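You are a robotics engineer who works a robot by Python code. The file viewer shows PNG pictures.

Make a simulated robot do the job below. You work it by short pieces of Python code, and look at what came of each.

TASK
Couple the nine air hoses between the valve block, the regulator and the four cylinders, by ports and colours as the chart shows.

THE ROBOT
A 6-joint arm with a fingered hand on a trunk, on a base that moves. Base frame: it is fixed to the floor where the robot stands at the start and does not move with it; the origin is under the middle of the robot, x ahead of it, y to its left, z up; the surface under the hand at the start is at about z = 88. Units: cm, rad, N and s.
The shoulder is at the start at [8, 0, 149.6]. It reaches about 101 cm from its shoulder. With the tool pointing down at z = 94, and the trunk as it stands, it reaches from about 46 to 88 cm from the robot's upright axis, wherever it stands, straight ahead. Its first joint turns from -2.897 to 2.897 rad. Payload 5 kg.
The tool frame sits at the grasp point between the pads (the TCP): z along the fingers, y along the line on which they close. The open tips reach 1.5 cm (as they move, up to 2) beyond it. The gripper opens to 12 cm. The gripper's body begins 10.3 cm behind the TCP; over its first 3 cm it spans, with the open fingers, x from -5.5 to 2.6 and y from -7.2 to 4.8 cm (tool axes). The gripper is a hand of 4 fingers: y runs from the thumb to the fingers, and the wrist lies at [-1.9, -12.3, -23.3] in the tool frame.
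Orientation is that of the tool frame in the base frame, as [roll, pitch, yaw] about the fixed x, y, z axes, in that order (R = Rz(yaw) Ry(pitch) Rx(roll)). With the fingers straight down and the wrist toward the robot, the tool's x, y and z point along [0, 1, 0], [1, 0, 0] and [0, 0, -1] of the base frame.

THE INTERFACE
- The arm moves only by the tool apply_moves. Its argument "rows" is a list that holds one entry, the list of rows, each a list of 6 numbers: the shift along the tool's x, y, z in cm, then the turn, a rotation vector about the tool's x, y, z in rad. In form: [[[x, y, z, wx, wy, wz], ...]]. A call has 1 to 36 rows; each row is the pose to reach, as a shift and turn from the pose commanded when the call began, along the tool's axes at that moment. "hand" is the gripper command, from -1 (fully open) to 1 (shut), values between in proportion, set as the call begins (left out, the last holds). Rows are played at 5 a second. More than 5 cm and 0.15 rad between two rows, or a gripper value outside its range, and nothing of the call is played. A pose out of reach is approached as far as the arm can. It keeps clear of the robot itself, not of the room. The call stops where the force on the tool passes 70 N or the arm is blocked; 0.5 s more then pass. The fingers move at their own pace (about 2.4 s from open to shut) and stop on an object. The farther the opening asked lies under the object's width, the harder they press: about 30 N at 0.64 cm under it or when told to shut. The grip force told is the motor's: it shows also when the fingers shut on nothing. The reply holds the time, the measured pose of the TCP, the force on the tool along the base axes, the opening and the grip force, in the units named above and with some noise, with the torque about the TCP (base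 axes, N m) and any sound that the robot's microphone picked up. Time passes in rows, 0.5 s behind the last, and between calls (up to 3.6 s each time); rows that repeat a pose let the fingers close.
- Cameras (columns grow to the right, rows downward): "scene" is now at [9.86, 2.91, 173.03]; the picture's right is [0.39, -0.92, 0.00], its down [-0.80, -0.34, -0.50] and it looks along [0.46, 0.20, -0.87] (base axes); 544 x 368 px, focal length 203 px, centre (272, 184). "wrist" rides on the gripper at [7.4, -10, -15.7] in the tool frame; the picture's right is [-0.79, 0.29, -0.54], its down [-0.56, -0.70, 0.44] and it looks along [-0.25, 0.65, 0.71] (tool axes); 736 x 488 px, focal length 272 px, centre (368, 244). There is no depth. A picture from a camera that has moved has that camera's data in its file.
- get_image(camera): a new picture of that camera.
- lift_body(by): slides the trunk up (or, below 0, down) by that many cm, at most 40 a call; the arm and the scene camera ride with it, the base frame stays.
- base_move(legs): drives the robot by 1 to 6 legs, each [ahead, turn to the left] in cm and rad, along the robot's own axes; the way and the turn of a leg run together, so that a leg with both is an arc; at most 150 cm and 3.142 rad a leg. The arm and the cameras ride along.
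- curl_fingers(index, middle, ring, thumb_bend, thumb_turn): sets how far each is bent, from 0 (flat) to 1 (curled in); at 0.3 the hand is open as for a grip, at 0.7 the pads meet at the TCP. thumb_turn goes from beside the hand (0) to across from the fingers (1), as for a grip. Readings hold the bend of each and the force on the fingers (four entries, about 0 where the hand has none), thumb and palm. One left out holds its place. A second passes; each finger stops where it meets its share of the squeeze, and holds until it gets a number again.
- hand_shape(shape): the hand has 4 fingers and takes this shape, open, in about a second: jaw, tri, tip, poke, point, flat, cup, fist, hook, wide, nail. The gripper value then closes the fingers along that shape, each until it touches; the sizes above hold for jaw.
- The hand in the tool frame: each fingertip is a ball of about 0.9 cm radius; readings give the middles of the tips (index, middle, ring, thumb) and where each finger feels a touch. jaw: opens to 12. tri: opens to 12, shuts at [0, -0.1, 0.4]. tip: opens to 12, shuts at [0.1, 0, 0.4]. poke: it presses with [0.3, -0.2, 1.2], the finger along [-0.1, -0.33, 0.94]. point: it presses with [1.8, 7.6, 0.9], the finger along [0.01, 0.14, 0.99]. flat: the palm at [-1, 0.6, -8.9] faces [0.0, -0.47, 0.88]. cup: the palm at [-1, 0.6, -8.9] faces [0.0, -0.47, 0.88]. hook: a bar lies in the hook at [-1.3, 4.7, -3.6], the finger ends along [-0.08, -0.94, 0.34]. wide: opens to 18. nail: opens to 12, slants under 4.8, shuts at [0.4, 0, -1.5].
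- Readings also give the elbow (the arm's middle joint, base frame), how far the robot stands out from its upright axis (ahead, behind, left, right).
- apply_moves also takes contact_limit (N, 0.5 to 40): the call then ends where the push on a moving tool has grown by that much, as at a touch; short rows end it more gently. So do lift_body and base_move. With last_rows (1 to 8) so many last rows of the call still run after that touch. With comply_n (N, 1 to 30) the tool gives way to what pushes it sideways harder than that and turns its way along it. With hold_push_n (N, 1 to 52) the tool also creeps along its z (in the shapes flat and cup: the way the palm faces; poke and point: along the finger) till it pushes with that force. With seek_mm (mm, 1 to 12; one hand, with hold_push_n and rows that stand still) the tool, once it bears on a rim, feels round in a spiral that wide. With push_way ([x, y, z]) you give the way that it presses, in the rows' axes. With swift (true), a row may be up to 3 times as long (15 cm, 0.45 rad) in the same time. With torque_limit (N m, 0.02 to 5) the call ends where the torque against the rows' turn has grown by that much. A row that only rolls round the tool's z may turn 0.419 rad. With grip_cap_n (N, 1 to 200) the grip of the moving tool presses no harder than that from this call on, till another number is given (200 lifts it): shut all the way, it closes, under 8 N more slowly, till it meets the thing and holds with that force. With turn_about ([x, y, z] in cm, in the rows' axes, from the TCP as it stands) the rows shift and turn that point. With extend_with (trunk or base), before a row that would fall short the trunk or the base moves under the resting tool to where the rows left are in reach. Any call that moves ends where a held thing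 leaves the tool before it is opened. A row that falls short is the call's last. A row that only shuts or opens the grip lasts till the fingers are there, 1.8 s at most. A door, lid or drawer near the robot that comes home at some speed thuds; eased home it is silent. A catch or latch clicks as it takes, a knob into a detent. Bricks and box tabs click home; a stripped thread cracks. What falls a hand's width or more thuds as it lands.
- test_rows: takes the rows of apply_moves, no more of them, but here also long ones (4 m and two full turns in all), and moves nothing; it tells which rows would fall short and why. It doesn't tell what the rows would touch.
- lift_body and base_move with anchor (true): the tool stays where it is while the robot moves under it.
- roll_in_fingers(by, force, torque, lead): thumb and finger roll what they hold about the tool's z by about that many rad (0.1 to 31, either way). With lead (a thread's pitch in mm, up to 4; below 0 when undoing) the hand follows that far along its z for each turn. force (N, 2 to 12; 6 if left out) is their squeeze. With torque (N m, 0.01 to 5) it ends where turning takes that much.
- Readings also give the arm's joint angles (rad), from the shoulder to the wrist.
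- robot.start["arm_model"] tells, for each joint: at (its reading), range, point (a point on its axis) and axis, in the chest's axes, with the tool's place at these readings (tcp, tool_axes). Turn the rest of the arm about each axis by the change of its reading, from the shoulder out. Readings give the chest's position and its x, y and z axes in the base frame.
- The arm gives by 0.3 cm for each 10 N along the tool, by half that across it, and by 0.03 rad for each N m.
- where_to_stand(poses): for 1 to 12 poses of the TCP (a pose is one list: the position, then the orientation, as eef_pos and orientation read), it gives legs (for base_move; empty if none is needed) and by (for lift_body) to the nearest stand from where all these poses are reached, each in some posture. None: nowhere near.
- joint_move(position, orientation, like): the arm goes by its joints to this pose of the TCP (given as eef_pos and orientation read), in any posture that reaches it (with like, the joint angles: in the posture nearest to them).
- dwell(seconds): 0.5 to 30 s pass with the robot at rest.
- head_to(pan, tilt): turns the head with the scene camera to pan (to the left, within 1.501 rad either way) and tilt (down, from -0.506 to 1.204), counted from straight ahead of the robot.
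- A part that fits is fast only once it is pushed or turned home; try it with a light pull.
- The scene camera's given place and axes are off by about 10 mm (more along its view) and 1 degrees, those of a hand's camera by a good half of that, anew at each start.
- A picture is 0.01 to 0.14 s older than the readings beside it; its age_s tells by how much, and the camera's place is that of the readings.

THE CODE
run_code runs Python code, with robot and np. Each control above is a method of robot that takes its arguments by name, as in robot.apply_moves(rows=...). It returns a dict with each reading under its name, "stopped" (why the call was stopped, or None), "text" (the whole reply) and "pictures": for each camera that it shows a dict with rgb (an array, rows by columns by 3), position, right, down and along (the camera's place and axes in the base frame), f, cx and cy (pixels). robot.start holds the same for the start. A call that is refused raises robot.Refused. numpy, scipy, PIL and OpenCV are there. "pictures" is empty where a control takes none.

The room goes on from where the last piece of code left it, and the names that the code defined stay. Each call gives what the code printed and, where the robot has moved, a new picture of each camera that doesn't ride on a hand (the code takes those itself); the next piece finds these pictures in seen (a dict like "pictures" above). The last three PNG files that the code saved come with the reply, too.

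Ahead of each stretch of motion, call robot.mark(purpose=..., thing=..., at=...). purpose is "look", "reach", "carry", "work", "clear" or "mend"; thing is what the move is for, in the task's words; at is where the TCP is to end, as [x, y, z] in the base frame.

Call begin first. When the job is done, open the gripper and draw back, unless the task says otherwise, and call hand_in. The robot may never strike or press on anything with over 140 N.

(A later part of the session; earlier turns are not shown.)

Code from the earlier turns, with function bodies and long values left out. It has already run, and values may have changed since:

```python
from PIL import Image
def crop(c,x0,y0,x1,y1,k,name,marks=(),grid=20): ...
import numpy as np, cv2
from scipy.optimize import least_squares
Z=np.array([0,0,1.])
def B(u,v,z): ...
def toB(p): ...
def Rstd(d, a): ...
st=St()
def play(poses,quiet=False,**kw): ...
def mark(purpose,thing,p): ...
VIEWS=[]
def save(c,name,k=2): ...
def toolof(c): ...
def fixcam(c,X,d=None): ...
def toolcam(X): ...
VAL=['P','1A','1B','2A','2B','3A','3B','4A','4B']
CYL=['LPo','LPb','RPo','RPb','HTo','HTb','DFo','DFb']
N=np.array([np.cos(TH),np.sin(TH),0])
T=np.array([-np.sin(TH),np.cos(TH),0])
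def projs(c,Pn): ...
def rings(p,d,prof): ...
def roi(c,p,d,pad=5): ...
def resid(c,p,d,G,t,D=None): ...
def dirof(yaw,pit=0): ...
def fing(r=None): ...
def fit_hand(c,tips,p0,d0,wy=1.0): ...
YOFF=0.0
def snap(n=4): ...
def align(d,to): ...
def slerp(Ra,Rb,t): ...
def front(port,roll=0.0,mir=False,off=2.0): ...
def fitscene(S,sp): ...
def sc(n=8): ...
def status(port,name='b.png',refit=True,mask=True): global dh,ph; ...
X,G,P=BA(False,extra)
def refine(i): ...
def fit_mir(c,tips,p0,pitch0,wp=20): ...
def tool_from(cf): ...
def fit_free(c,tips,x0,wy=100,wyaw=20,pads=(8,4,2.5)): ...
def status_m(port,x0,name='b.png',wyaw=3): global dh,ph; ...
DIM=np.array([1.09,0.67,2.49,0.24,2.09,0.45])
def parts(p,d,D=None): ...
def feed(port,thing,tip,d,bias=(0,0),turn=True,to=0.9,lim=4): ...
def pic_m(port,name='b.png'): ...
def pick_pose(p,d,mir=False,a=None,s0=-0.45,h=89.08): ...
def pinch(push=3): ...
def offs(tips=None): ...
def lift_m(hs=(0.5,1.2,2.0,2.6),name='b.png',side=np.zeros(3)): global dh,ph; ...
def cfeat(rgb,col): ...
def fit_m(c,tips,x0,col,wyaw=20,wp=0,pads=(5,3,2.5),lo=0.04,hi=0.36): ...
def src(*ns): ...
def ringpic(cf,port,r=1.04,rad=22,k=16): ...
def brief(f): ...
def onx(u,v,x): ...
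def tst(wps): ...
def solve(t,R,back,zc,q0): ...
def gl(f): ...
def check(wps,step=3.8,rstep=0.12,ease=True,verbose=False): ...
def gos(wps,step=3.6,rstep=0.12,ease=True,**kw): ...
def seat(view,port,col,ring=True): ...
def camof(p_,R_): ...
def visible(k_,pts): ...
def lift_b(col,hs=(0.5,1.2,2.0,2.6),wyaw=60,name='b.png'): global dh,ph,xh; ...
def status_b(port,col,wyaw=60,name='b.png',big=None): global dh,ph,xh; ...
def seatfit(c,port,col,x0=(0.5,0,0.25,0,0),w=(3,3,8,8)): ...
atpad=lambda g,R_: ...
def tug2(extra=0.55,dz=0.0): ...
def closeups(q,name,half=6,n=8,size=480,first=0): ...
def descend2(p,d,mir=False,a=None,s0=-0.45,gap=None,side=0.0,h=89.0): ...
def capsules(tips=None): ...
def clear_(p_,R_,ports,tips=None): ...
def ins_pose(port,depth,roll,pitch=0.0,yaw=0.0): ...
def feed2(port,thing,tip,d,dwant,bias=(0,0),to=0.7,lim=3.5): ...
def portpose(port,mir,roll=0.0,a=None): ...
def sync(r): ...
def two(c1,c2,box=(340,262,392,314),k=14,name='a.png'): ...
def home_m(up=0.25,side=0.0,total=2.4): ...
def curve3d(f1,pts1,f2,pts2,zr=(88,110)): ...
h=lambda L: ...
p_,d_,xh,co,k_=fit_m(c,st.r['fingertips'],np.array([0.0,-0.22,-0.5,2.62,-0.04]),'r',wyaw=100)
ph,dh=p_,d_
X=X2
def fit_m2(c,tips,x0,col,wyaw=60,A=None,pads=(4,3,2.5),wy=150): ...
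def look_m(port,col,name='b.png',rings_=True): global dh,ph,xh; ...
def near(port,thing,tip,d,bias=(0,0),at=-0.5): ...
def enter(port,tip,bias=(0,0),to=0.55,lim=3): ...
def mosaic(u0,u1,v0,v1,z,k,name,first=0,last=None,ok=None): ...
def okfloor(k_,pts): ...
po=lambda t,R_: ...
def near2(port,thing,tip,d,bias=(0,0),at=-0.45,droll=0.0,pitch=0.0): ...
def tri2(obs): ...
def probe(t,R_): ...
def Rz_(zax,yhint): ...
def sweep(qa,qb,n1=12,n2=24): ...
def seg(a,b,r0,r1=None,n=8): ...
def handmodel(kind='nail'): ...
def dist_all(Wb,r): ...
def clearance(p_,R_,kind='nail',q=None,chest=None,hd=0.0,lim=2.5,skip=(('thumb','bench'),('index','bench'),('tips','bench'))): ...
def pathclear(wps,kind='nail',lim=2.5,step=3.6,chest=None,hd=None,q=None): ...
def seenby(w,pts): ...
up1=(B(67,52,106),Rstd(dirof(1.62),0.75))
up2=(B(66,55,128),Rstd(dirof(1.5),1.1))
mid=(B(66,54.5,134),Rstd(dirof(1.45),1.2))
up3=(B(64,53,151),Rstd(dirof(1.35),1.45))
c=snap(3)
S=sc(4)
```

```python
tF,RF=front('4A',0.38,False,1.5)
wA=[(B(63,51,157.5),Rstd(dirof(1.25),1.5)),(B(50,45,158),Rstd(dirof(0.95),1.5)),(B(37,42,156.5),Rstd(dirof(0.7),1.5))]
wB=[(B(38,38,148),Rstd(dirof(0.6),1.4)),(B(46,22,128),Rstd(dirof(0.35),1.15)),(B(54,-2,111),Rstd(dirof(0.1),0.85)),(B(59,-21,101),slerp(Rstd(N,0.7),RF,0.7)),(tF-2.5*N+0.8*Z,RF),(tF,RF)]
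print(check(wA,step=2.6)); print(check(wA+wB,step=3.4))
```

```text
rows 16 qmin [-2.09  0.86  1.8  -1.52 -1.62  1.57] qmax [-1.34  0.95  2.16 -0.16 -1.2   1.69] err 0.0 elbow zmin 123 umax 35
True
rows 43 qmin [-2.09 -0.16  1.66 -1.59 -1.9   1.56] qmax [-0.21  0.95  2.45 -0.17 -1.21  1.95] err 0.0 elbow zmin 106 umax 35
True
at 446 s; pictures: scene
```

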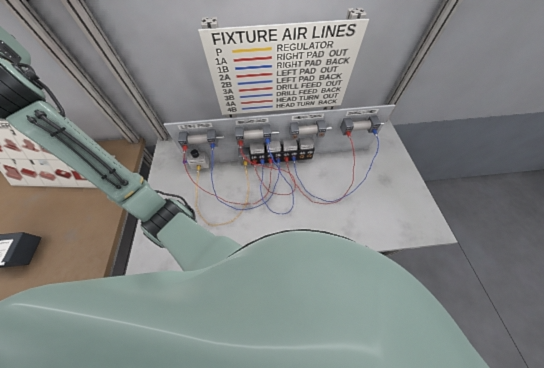

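```python
wA=[(B(63.5,52,159),Rstd(dirof(1.25),1.5)),(B(51,45,159.5),Rstd(dirof(0.95),1.5)),(B(38,42,156.5),Rstd(dirof(0.7),1.5)),(B(37,40,149),Rstd(dirof(0.62),1.42)),(B(42,30,136),Rstd(dirof(0.45),1.25))]
r=gos(wA,step=2.4,hand=1,grip_cap_n=15); fing()
S=sc(4); crop(S,60,120,300,290,6,'a.png'); c=snap(3); save(c,'b.png')
```

```text
rows 28 qmin [-2.09  0.44  1.78 -1.61 -1.85  1.57] qmax [-1.35  0.99  2.3  -0.16 -1.2   1.8 ] err 0.0 elbow zmin 112 umax 35
t 451.7 B [ 41.67  29.77 135.93] err [-0.33 -0.23 -0.07] rot 0.010 F [ 0.14  0.04 -0.5 ] gap 0.45 ff 7.3 stop None {}
['bend: [0.74, 1.0, 1.0, 0.48, 1.0]', 'finger forces: [7.2, 0.0, 0.0, 0.0, 6.0, 0.0]', 'fingertips: [[0.48, 0.98, -1.38], [-1.2, -0.32, -6.86], [-3.3, -0.44, -7.79], [0.33, -1.64, -1.68]]', 'touch: [[0.2, 0.41, -0.95], -, -, [0.16, -0.87, -1.07]]']
at 453 s; pictures: scene, a.png, b.png
```

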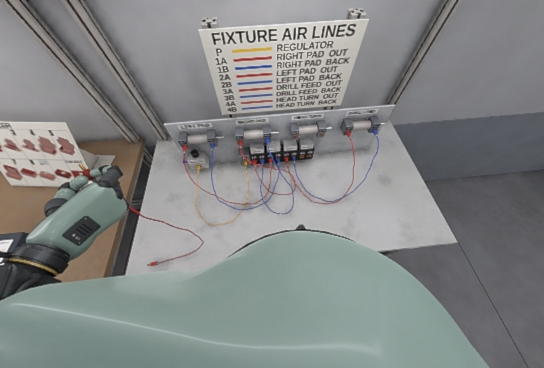

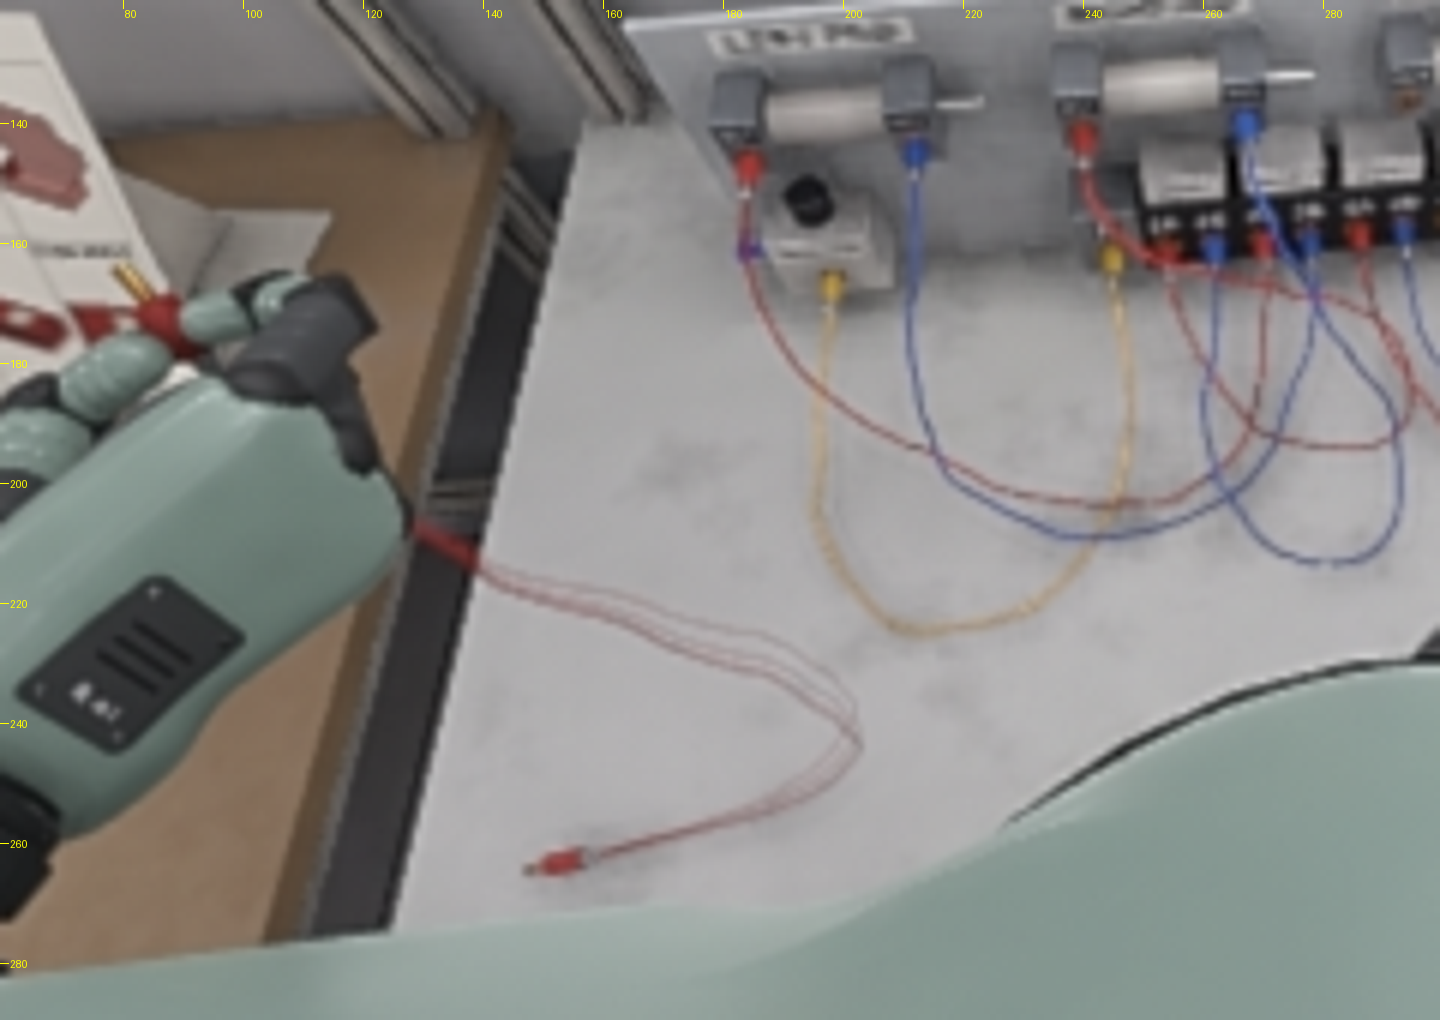

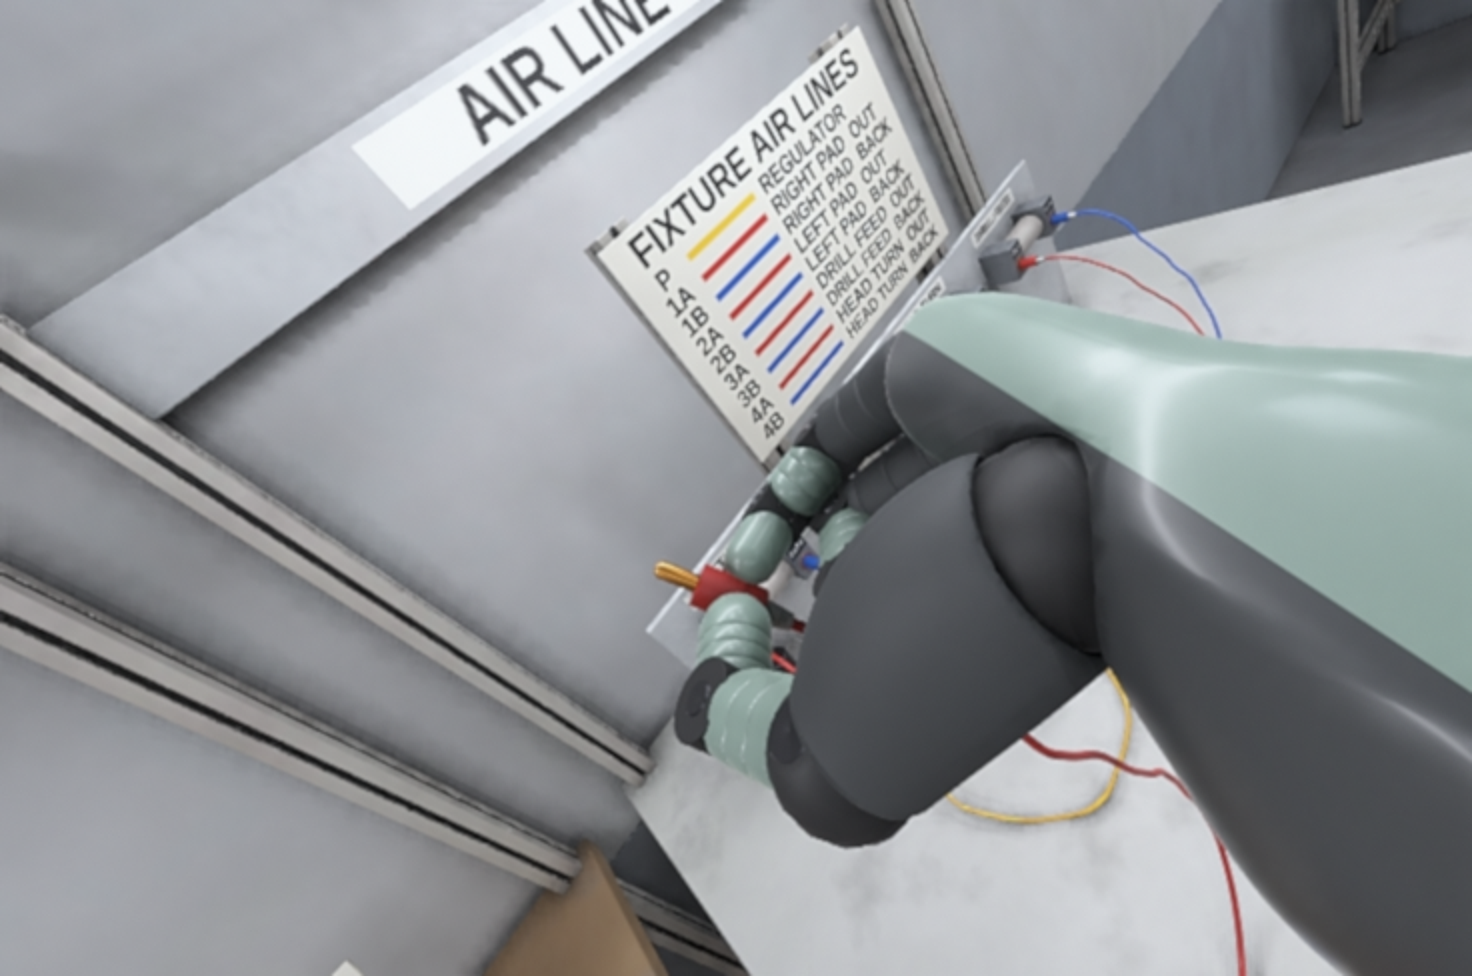

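```python
c=VIEWS[-1]
wB=[(B(49,8,119),Rstd(dirof(0.2),1.0)),(B(52,-16,106),Rstd(dirof(0.0),0.75)),(B(54,-31,100),slerp(Rstd(dirof(-0.05),0.62),RF,0.5)),(B(62,-26,95.5),RF),(tF-1.8*N+0.3*Z,RF),(tF-0.3*N,RF)]
thing='red hose, plug into port 4A'
mark('carry',thing,tF)
r=gos(wB,step=3.4); fing()
c,tip,dd=status('4A'); save(c,'a.png')
```

```text
rows 29 qmin [-1.94 -0.29  1.67 -1.56 -1.91  1.34] qmax [-0.02  0.42  2.52 -0.19 -1.42  1.96] err 0.0 elbow zmin 106 umax 24
t 459.1 B [ 68.63 -23.98  91.94] err [ 0.09  0.15 -0.38] rot 0.005 F [ 0.31 -0.06 -0.5 ] gap 0.45 ff 6.7 stop None {}
['bend: [0.75, 1.0, 1.0, 0.48, 1.0]', 'finger forces: [7.6, 0.0, 0.1, 0.1, 8.2, 0.0]', 'fingertips: [[0.48, 0.98, -1.38], [-1.2, -0.32, -6.86], [-3.3, -0.44, -7.79], [0.43, -1.56, -1.69]]', 'touch: [[0.2, 0.28, -0.91], -, -, [0.22, -0.9, -1.07]]']
hand [ 0.6  -0.24 -0.76  0.4   0.15] 13.4
ring [-0.03 -0.17  0.52  1.12] rms 0.09 px [0.77 0.21]
tip-port [-1.68 -0.33 -0.62] dir [ 0.97 -0.25  0.03]
at 459 s; pictures: scene, b.png, a.png
```

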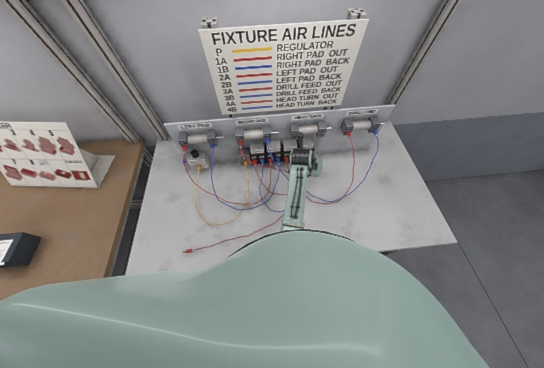

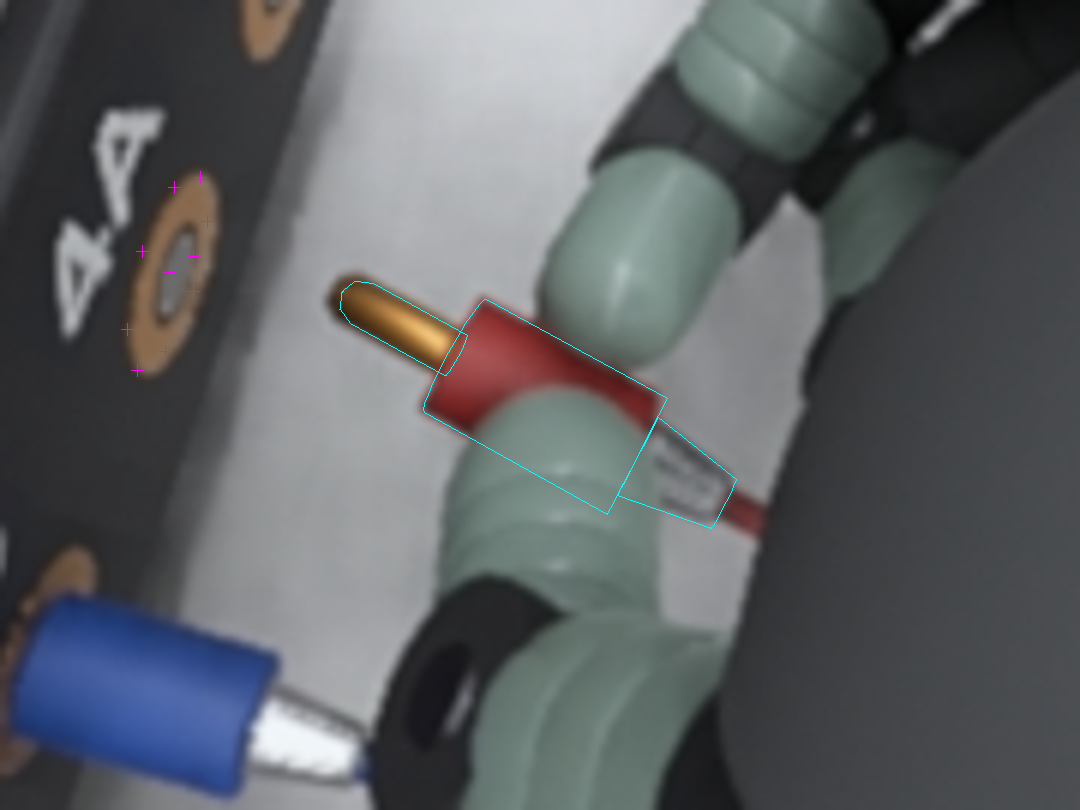

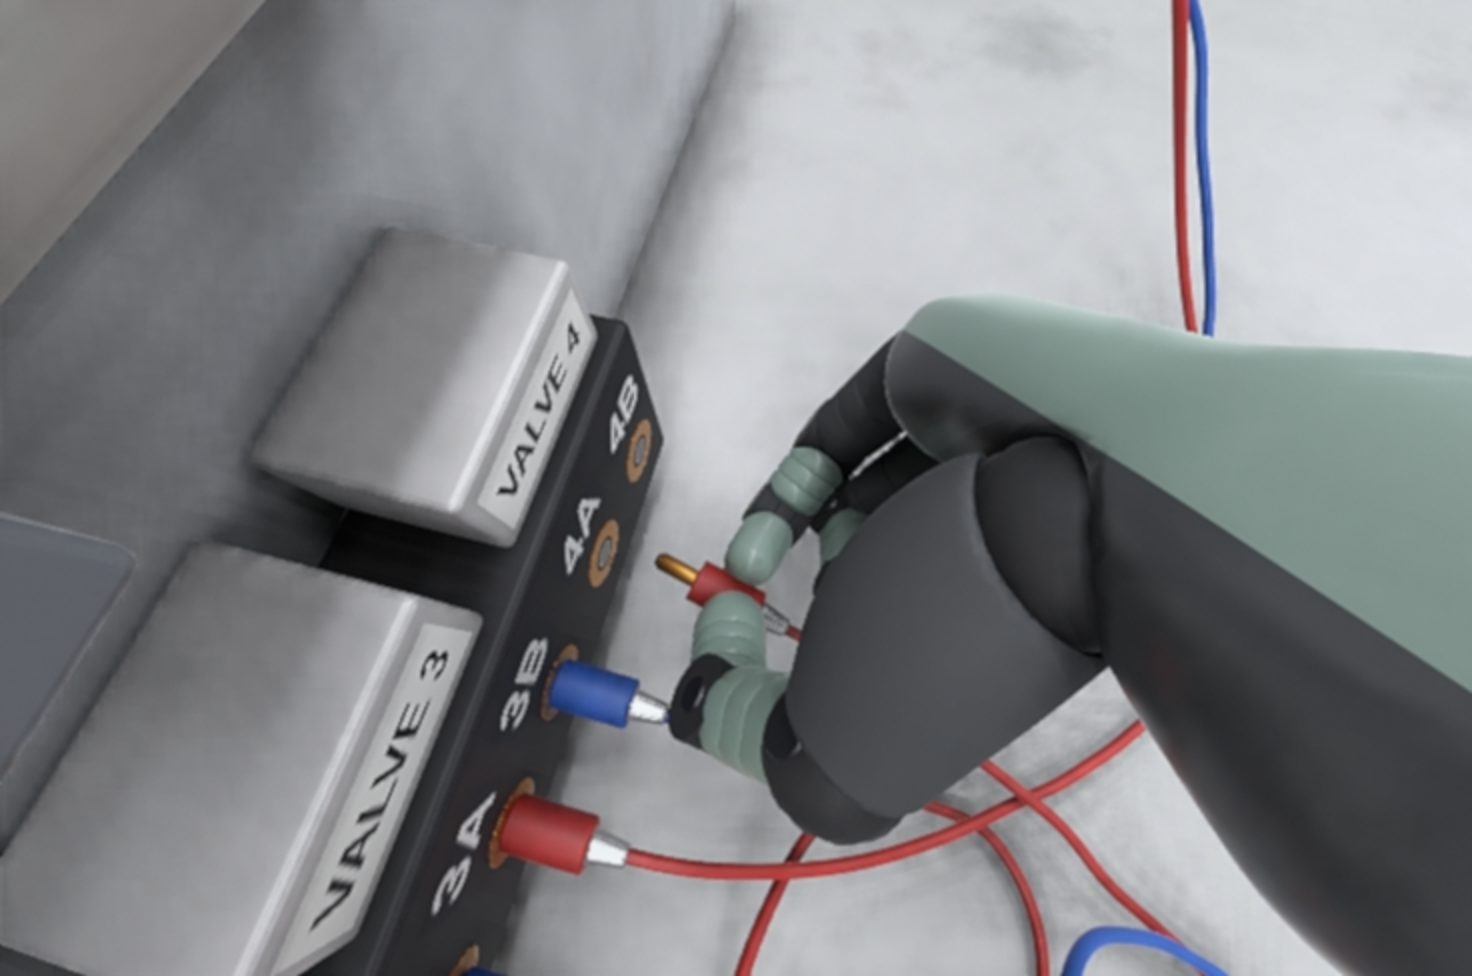

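```python
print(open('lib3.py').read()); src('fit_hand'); print(brief(fit_hand)[:2500])
c=snap(14); c3=VIEWS[[i for i,v in enumerate(VIEWS) if abs(toB(v['tp'])[1]+20.39)<0.05][0]]
two(c3,c,box=(330,262,410,322),k=9)
```

```text
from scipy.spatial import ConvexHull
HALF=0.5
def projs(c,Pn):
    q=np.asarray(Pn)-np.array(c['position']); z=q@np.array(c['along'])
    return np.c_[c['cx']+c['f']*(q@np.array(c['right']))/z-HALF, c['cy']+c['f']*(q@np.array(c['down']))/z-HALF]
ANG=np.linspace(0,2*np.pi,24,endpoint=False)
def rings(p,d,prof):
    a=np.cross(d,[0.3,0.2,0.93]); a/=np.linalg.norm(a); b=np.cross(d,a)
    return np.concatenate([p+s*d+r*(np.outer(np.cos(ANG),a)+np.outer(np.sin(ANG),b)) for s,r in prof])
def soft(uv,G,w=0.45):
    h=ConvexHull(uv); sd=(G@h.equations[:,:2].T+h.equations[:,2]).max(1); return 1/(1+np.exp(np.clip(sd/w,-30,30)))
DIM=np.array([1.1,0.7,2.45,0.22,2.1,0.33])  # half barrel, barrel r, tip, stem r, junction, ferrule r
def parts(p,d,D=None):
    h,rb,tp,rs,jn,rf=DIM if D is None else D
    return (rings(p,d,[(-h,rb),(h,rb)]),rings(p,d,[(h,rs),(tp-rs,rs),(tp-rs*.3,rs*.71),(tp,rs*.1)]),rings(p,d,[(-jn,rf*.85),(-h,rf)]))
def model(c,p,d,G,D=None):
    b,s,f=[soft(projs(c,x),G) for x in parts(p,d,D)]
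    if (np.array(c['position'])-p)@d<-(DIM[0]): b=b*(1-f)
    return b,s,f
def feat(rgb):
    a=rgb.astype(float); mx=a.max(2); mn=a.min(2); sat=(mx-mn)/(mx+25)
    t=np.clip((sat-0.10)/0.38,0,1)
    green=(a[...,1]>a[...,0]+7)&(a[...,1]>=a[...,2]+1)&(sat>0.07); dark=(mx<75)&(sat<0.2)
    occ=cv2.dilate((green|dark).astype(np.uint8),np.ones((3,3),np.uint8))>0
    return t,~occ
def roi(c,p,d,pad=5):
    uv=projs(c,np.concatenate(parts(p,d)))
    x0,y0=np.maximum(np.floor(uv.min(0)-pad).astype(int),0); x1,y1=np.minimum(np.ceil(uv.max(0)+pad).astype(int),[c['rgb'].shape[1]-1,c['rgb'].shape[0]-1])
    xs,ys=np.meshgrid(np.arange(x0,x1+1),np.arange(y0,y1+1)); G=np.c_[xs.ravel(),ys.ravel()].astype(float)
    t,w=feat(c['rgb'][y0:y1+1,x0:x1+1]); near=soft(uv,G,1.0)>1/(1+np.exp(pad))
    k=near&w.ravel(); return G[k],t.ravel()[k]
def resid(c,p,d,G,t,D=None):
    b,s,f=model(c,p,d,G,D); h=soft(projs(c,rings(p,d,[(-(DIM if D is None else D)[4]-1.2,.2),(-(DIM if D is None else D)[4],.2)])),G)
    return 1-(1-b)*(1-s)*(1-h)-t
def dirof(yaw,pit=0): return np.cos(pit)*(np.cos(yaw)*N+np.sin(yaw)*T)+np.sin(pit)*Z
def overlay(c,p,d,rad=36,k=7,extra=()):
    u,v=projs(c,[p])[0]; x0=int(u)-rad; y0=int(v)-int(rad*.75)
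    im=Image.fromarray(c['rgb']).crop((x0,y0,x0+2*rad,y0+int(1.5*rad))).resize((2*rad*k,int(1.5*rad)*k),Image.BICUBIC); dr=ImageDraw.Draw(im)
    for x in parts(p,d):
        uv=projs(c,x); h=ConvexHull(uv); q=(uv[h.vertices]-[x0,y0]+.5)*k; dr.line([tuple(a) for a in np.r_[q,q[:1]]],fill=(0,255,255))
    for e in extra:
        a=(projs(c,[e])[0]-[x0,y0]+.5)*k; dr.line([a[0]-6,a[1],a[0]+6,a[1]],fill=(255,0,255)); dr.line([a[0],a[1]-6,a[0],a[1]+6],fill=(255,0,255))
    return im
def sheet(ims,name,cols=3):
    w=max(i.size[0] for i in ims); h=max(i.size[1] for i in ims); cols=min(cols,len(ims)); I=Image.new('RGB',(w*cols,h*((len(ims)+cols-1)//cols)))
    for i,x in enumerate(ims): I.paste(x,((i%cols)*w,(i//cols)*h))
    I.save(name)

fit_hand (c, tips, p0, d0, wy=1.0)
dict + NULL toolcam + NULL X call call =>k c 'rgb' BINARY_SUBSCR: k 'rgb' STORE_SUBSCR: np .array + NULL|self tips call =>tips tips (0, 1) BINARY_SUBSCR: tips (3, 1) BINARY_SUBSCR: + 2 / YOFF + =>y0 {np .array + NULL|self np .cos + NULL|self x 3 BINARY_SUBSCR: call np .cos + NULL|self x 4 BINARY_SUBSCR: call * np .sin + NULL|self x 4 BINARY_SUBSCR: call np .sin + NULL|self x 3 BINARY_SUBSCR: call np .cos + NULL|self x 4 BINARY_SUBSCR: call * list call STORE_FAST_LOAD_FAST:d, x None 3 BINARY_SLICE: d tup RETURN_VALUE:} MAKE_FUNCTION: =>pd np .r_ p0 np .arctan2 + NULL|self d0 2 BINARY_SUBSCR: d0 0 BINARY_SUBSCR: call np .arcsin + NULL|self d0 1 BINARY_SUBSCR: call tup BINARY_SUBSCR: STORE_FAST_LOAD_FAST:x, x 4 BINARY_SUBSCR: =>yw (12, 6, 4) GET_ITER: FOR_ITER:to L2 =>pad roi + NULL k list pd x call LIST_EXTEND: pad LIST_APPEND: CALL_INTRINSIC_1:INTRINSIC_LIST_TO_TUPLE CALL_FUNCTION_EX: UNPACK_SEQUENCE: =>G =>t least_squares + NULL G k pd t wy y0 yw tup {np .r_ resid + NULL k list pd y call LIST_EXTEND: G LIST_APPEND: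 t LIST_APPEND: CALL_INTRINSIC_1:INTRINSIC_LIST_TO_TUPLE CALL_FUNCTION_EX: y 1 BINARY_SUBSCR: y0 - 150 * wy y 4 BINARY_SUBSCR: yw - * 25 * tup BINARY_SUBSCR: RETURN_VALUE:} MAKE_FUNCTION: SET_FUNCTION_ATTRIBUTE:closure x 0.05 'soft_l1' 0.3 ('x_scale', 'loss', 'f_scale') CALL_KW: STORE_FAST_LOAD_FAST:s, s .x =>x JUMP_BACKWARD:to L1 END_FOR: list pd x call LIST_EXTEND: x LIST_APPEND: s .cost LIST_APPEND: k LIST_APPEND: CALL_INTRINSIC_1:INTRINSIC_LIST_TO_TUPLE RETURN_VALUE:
at 459 s; pictures: a.png
```

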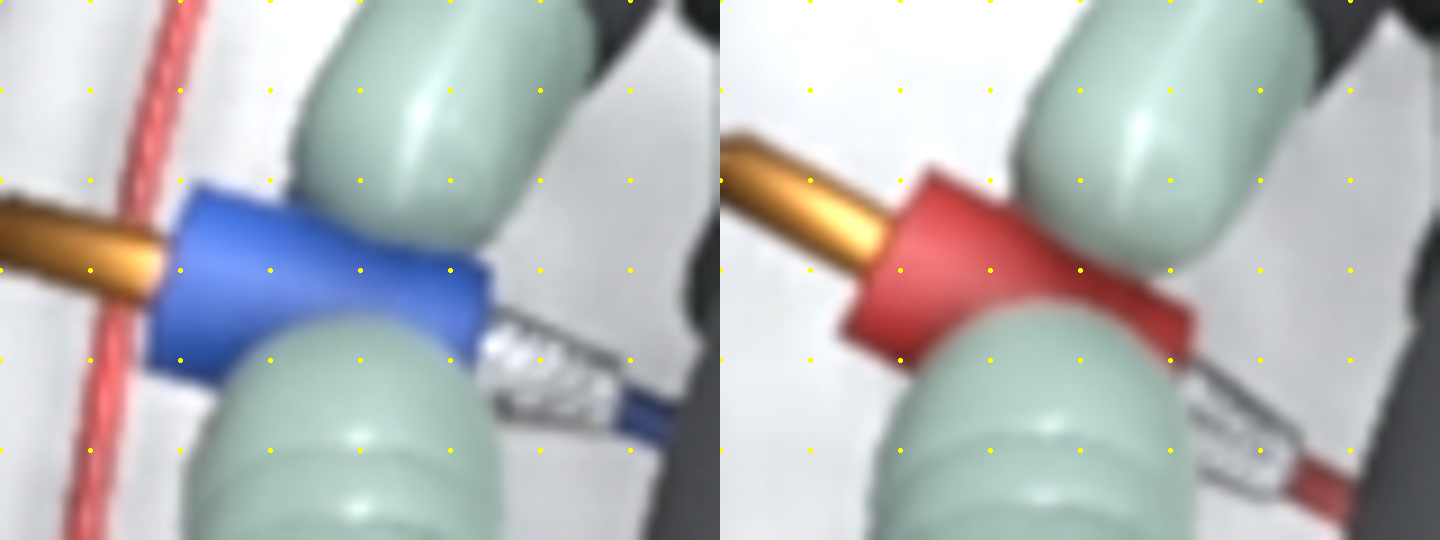

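```python
def scanfit(c,tips,x0,pitches=(0.3,0.4,0.45,0.5,0.55,0.6,0.7),port=None):
    k=dict(toolcam(X)); k['rgb']=c['rgb'].copy(); tips=np.array(tips); y0=(tips[0,1]+tips[3,1])/2+YOFF; tp,tR=toolof(c); out=[]
    if port:
        cf=fixcam(c,X)
        for q in VAL+CYL:
            if (P[q]-cf['position'])@cf['along']>3: cv2.fillConvexPoly(k['rgb'],np.round(projs(cf,rings(P[q],N,[(0,1.35)]))).astype(np.int32),(20,20,20))
    pd=lambda x:(x[:3],np.array([np.cos(x[3])*np.cos(x[4]),np.sin(x[4]),np.sin(x[3])*np.cos(x[4])]))
    G,t=roi(k,*pd(np.array(x0)),4)
    pm_=(tips[0]+tips[3])/2
    for pit in pitches:
        def f(y):
            x=np.r_[y[:3],pit,y[3]]; p,d=pd(x); yp=(p+((pm_-p)@d)*d)[1]
            return np.r_[resid(k,p,d,G,t),(yp-y0)*60]
        s=least_squares(f,np.r_[x0[:3],x0[4]],x_scale=0.05,loss='soft_l1',f_scale=0.3); x=np.r_[s.x[:3],pit,s.x[3]]; p,d=pd(x); out.append((s.cost,x))
        print(x.round(2),'cost %.2f'%s.cost,'tip-port',None if port is None else toB(tp+tR@(p+d*DIM[2])-P[port]),toB(tR@d))
    return out
print(YOFF); o=scanfit(c,st.r['fingertips'],xh,port='4A')
o3=scanfit(c3,c3['tips'],np.array([0.57,-0.2,-0.95,0.53,-0.05]),port='3B')
```

```text
0.05
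[ 0.62 -0.19 -0.64  0.3   0.11] cost 8.29 tip-port [-1.64 -0.36 -0.45] [ 0.96 -0.26  0.14]
[ 0.55 -0.16 -0.61  0.4   0.17] cost 7.60 tip-port [-1.67 -0.39 -0.8 ] [ 0.96 -0.27  0.03]
[ 0.52 -0.14 -0.58  0.45  0.2 ] cost 7.52 tip-port [-1.68 -0.41 -0.98] [ 0.96 -0.28 -0.03]
[ 0.5  -0.12 -0.55  0.5   0.22] cost 7.37 tip-port [-1.7  -0.43 -1.16] [ 0.96 -0.28 -0.08]
[ 0.47 -0.1  -0.51  0.55  0.25] cost 7.27 tip-port [-1.72 -0.45 -1.35] [ 0.95 -0.29 -0.13]
[ 0.45 -0.07 -0.47  0.6   0.27] cost 7.22 tip-port [-1.75 -0.47 -1.53] [ 0.94 -0.29 -0.19]
[ 0.41 -0.   -0.38  0.7   0.32] cost 7.39 tip-port [-1.82 -0.5  -1.91] [ 0.91 -0.29 -0.29]
[ 0.6  -0.25 -1.02  0.3  -0.17] cost 30.30 tip-port [-1.54  0.1   0.52] [0.97 0.03 0.25]
[ 0.63 -0.24 -0.99  0.4  -0.12] cost 26.47 tip-port [-1.44  0.03  0.24] [0.99 0.   0.14]
[ 0.61 -0.23 -0.98  0.45 -0.09] cost 24.67 tip-port [-1.44 -0.    0.09] [ 1.   -0.01  0.09]
[ 0.59 -0.22 -0.98  0.5  -0.06] cost 23.07 tip-port [-1.45 -0.04 -0.06] [ 1.   -0.02  0.03]
[ 0.58 -0.22 -0.98  0.55 -0.03] cost 22.57 tip-port [-1.46 -0.07 -0.21] [ 1.   -0.03 -0.02]
[ 0.56 -0.2  -0.97  0.6  -0.  ] cost 23.47 tip-port [-1.48 -0.11 -0.37] [ 1.   -0.05 -0.08]
[ 0.52 -0.18 -0.95  0.7   0.05] cost 27.00 tip-port [-1.54 -0.19 -0.69] [ 0.98 -0.07 -0.19]
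at 459 s; pictures: none, as the robot has not moved
```

```python
iL=[i for i,v in enumerate(VIEWS) if abs(toB(v['tp'])[1]-43.24)<0.03 and toB(v['tp'])[2]>89.5][0]
i3A=[i for i,v in enumerate(VIEWS) if abs(toB(v['tp'])[1]+16.7)<0.03 and abs(toB(v['tp'])[0]-68.64)<0.05][-1]
def rotcrop(c_,x,k=14):
    kk=toolcam(X); p,d=x[:3],np.array([np.cos(x[3])*np.cos(x[4]),np.sin(x[4]),np.sin(x[3])*np.cos(x[4])])
    a,b=projs(kk,[p,p+d]); e=(a-b)/np.linalg.norm(a-b); n=np.array([-e[1],e[0]])
    s,t=np.meshgrid(np.arange(-44,44,1/k),np.arange(-15,15,1/k)); M=(a+s[...,None]*e+t[...,None]*n).astype(np.float32)
    im=cv2.remap(c_['rgb'],M[...,0],M[...,1],cv2.INTER_CUBIC); im=np.clip(im*1.35,0,255).astype(np.uint8); im[::7,::5*k]=(255,255,0); return im
Image.fromarray(np.concatenate([rotcrop(VIEWS[iL],np.array([0.59,-0.26,-1.05,0.53,-0.07])),rotcrop(VIEWS[i3A],np.array([0.86,-0.27,-0.8,0.56,-0.02])),rotcrop(c,o[2][1])])).save('a.png')
```

```text
at 459 s; pictures: a.png
```

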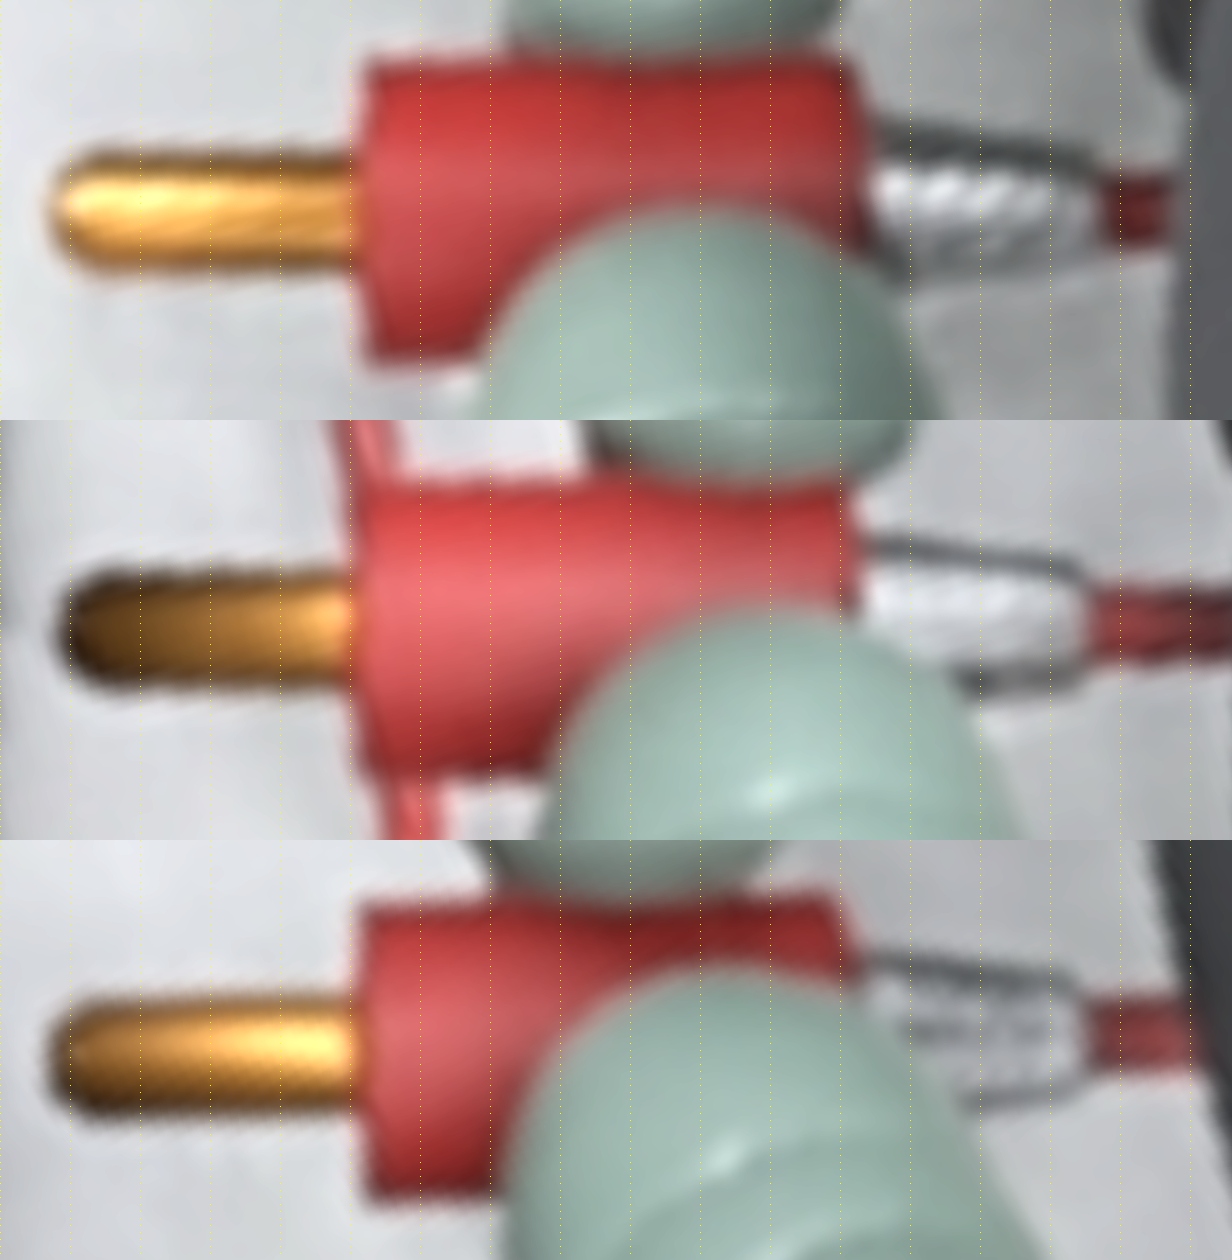

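```python
tl=ph+dh*DIM[2]
def handfront(p_,R_):
    return {n_:round(float(((p_+C[:,:3]@R_.T)@N+C[:,3]).max()-P['4A']@N),2) for n_,C in capsules().items()}
dw=N-0.09*T+0.01*Z; dw/=np.linalg.norm(dw); R=align(dd,dw)@st.R
pe=P['4A']-DIM[0]*N-R@ph; print(handfront(pe,R),clear_(pe,R,['3B']),toB(camof(pe,R)['position']))
e=toB(tip-P['4A']); t0=st.p+st.R@tl; lat=(0.0-e[1])*T+(0.0-e[2])*Z; t1=t0+lat+(-0.55-e[0])*N
mark('work',thing,t1-R@tl+1.95*N)
r=play([((t0+(t1-t0)*s*s+lat*(s-s*s))-slerp(st.R,R,s)@tl,slerp(st.R,R,s)) for s in (0.3,0.65,0.9,1.0)])
c,tip,dd=status('4A'); fing()
```

```text
{'th': -0.71, 'ix': -0.34, 'md': -2.25} {'th': 0.95, 'ix': 3.68, 'md': 4.27} [ 70.7  -21.98 110.76]
t 460.4 B [ 69.55 -24.17  92.6 ] err [-0.01  0.06 -0.4 ] rot 0.005 F [ 0.29 -0.5   0.8 ] gap 0.52 ff 7.2 stop None {}
hand [ 0.56 -0.24 -0.68  0.42  0.13] 14.1
ring [-0.04 -0.34  0.49  1.14] rms 0.12 px [1.11 0.52]
tip-port [-0.62 -0.05 -0.09] dir [ 1.   -0.07  0.01]
['bend: [0.75, 1.0, 1.0, 0.48, 1.0]', 'finger forces: [5.7, 0.0, 0.0, 0.0, 6.1, 0.1]', 'fingertips: [[0.48, 0.98, -1.38], [-1.2, -0.32, -6.86], [-3.3, -0.44, -7.79], [0.43, -1.56, -1.69]]', 'touch: [[0.19, 0.31, -0.99], -, -, [0.3, -0.96, -1.2]]']
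at 460 s; pictures: scene, b.png
```

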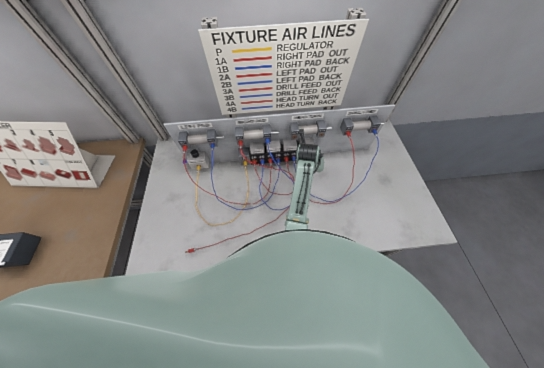

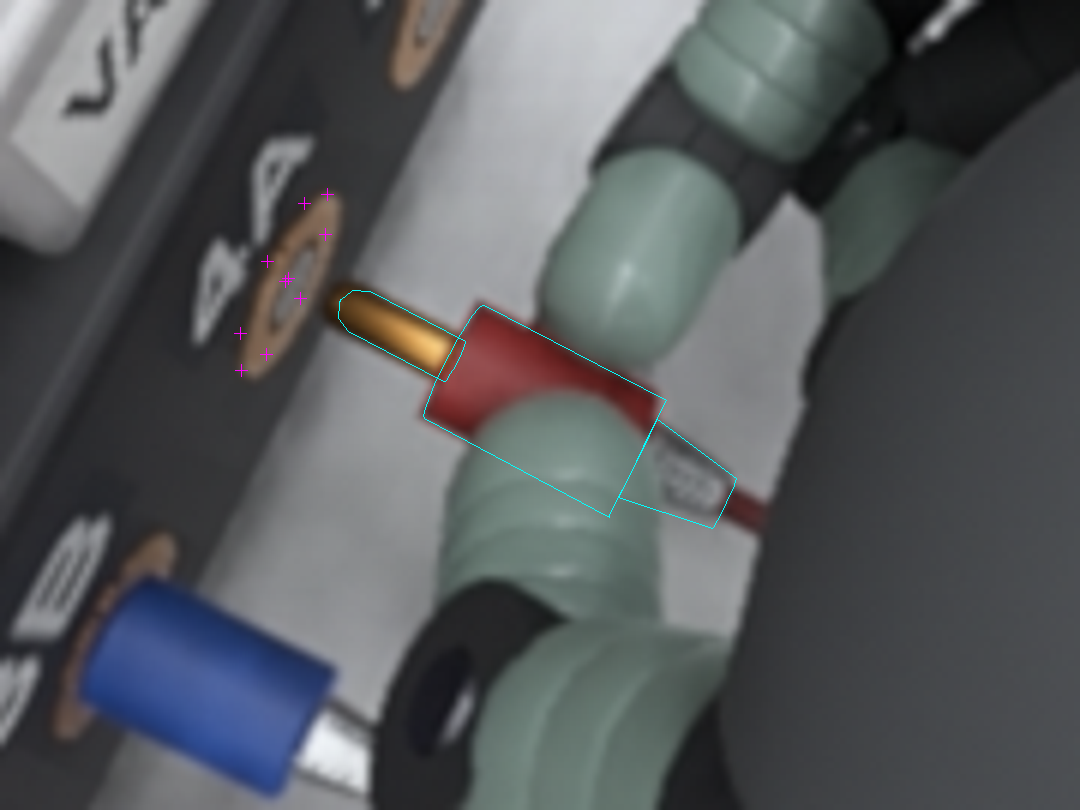

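```python
cA=c
dep=enter('4A',tip,bias=(0.0,-0.02),to=0.3,lim=2.5); fing()
c,tip,dd=status('4A'); two(cA,c,box=(312,258,364,302),k=14)
```

```text
t 461.8 B [ 70.27 -24.04  92.72] err [0. 0. 0.] rot 0.000 F [-0.93  1.42 -0.4 ] gap 0.54 ff 8.8 stop stopped in row 4: the force on the tool changed by as much as was asked; the commanded pose now lies on the row's line, as far along as the tool got {}
depth 0.10
['bend: [0.75, 1.0, 1.0, 0.48, 1.0]', 'finger forces: [7.5, 0.0, 0.1, 0.0, 7.9, 0.0]', 'fingertips: [[0.54, 1.02, -1.52], [-1.2, -0.32, -6.86], [-3.3, -0.44, -7.79], [0.32, -1.59, -1.73]]', 'touch: [[0.21, 0.32, -0.96], -, -, [0.22, -0.88, -1.04]]']
hand [ 0.44 -0.23 -0.7   0.44  0.11] 12.4
ring [-0.06 -0.14  0.11  1.15] rms 0.37 px [ 0.67 -0.4 ]
tip-port [-0.09  0.13 -0.13] dir [ 1.   -0.04 -0.  ]
at 462 s; pictures: scene, b.png, a.png
```

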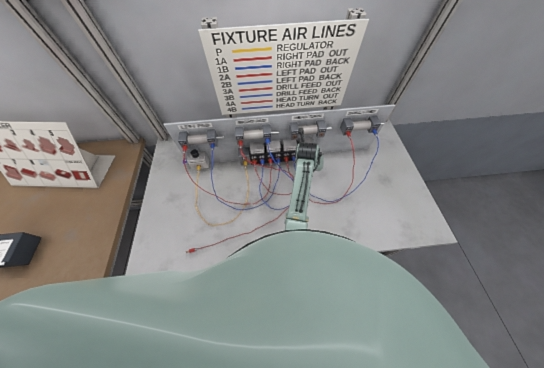

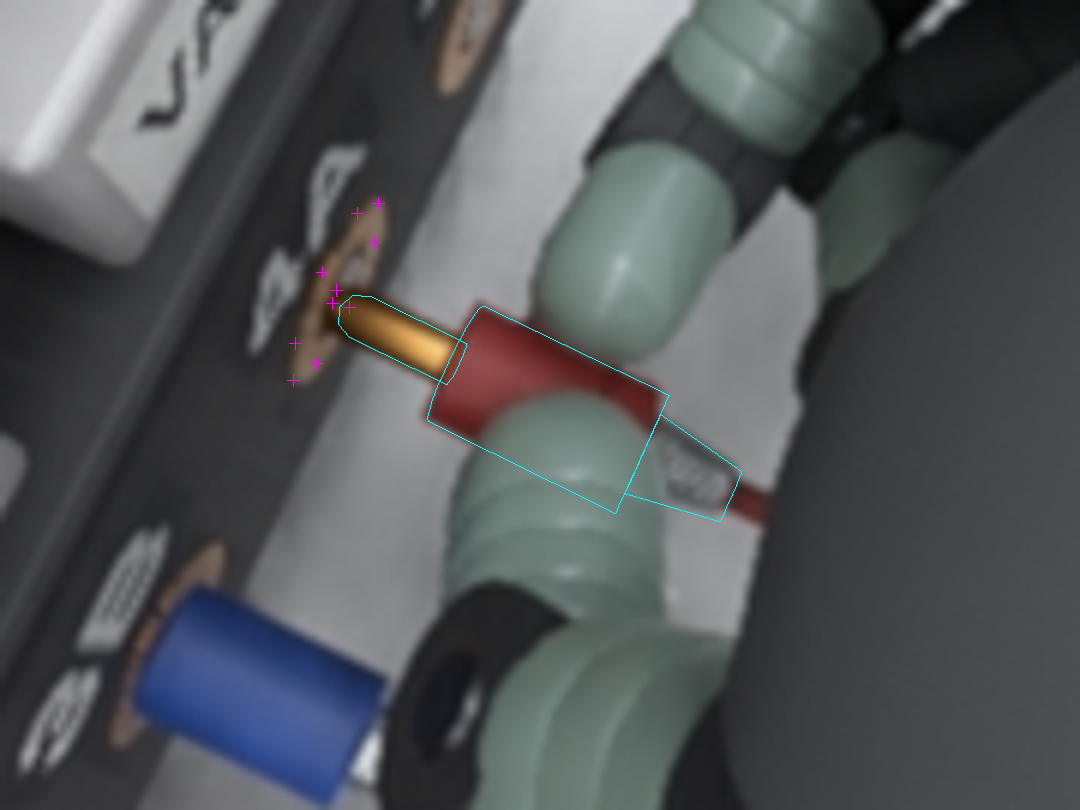

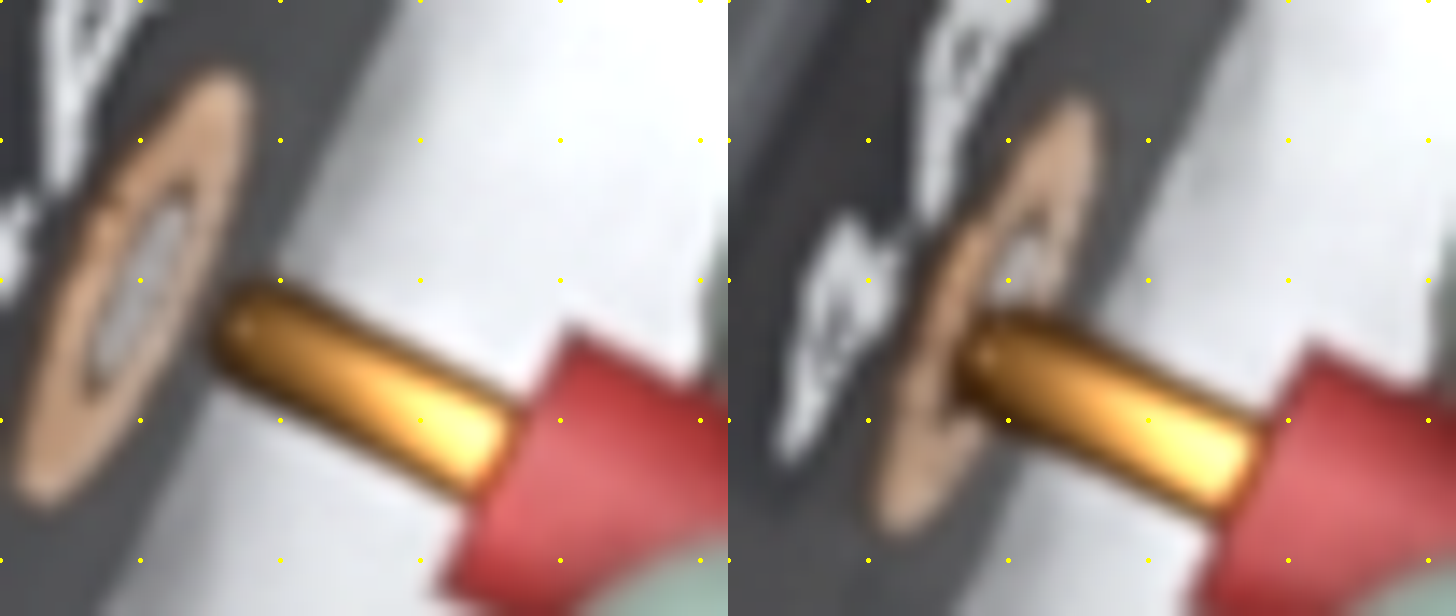

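```python
cA=c; mark('mend',thing,st.p+1.4*N-0.2*T-0.35*Z)
p0=st.p.copy(); sh=-0.2*T-0.36*Z
r=play([(p0-0.25*N,st.R),(p0-0.3*N+0.7*sh,st.R),(p0-0.3*N+sh,st.R)])
c,tip,dd=status('4A'); two(cA,c,box=(312,258,364,302),k=14); fing()
```

```text
t 462.8 B [ 69.94 -24.36  92.43] err [-0.03 -0.12  0.07] rot 0.000 F [-0.5  -0.29  0.5 ] gap 0.5 ff 6.4 stop None {}
hand [ 0.47 -0.25 -0.67  0.44  0.11] 14.3
ring [0.02 0.32 0.5  1.09] rms 0.24 px [-0.87 -0.78]
tip-port [-0.29 -0.1  -0.36] dir [ 1.   -0.04  0.  ]
['bend: [0.75, 1.0, 1.0, 0.48, 1.0]', 'finger forces: [5.7, 0.0, 0.0, 0.0, 6.4, 0.0]', 'fingertips: [[0.46, 1.01, -1.4], [-1.2, -0.32, -6.86], [-3.3, -0.44, -7.79], [0.45, -1.61, -1.68]]', 'touch: [[0.3, 0.32, -0.83], -, -, [0.27, -0.93, -0.97]]']
at 463 s; pictures: scene, b.png, a.png
```

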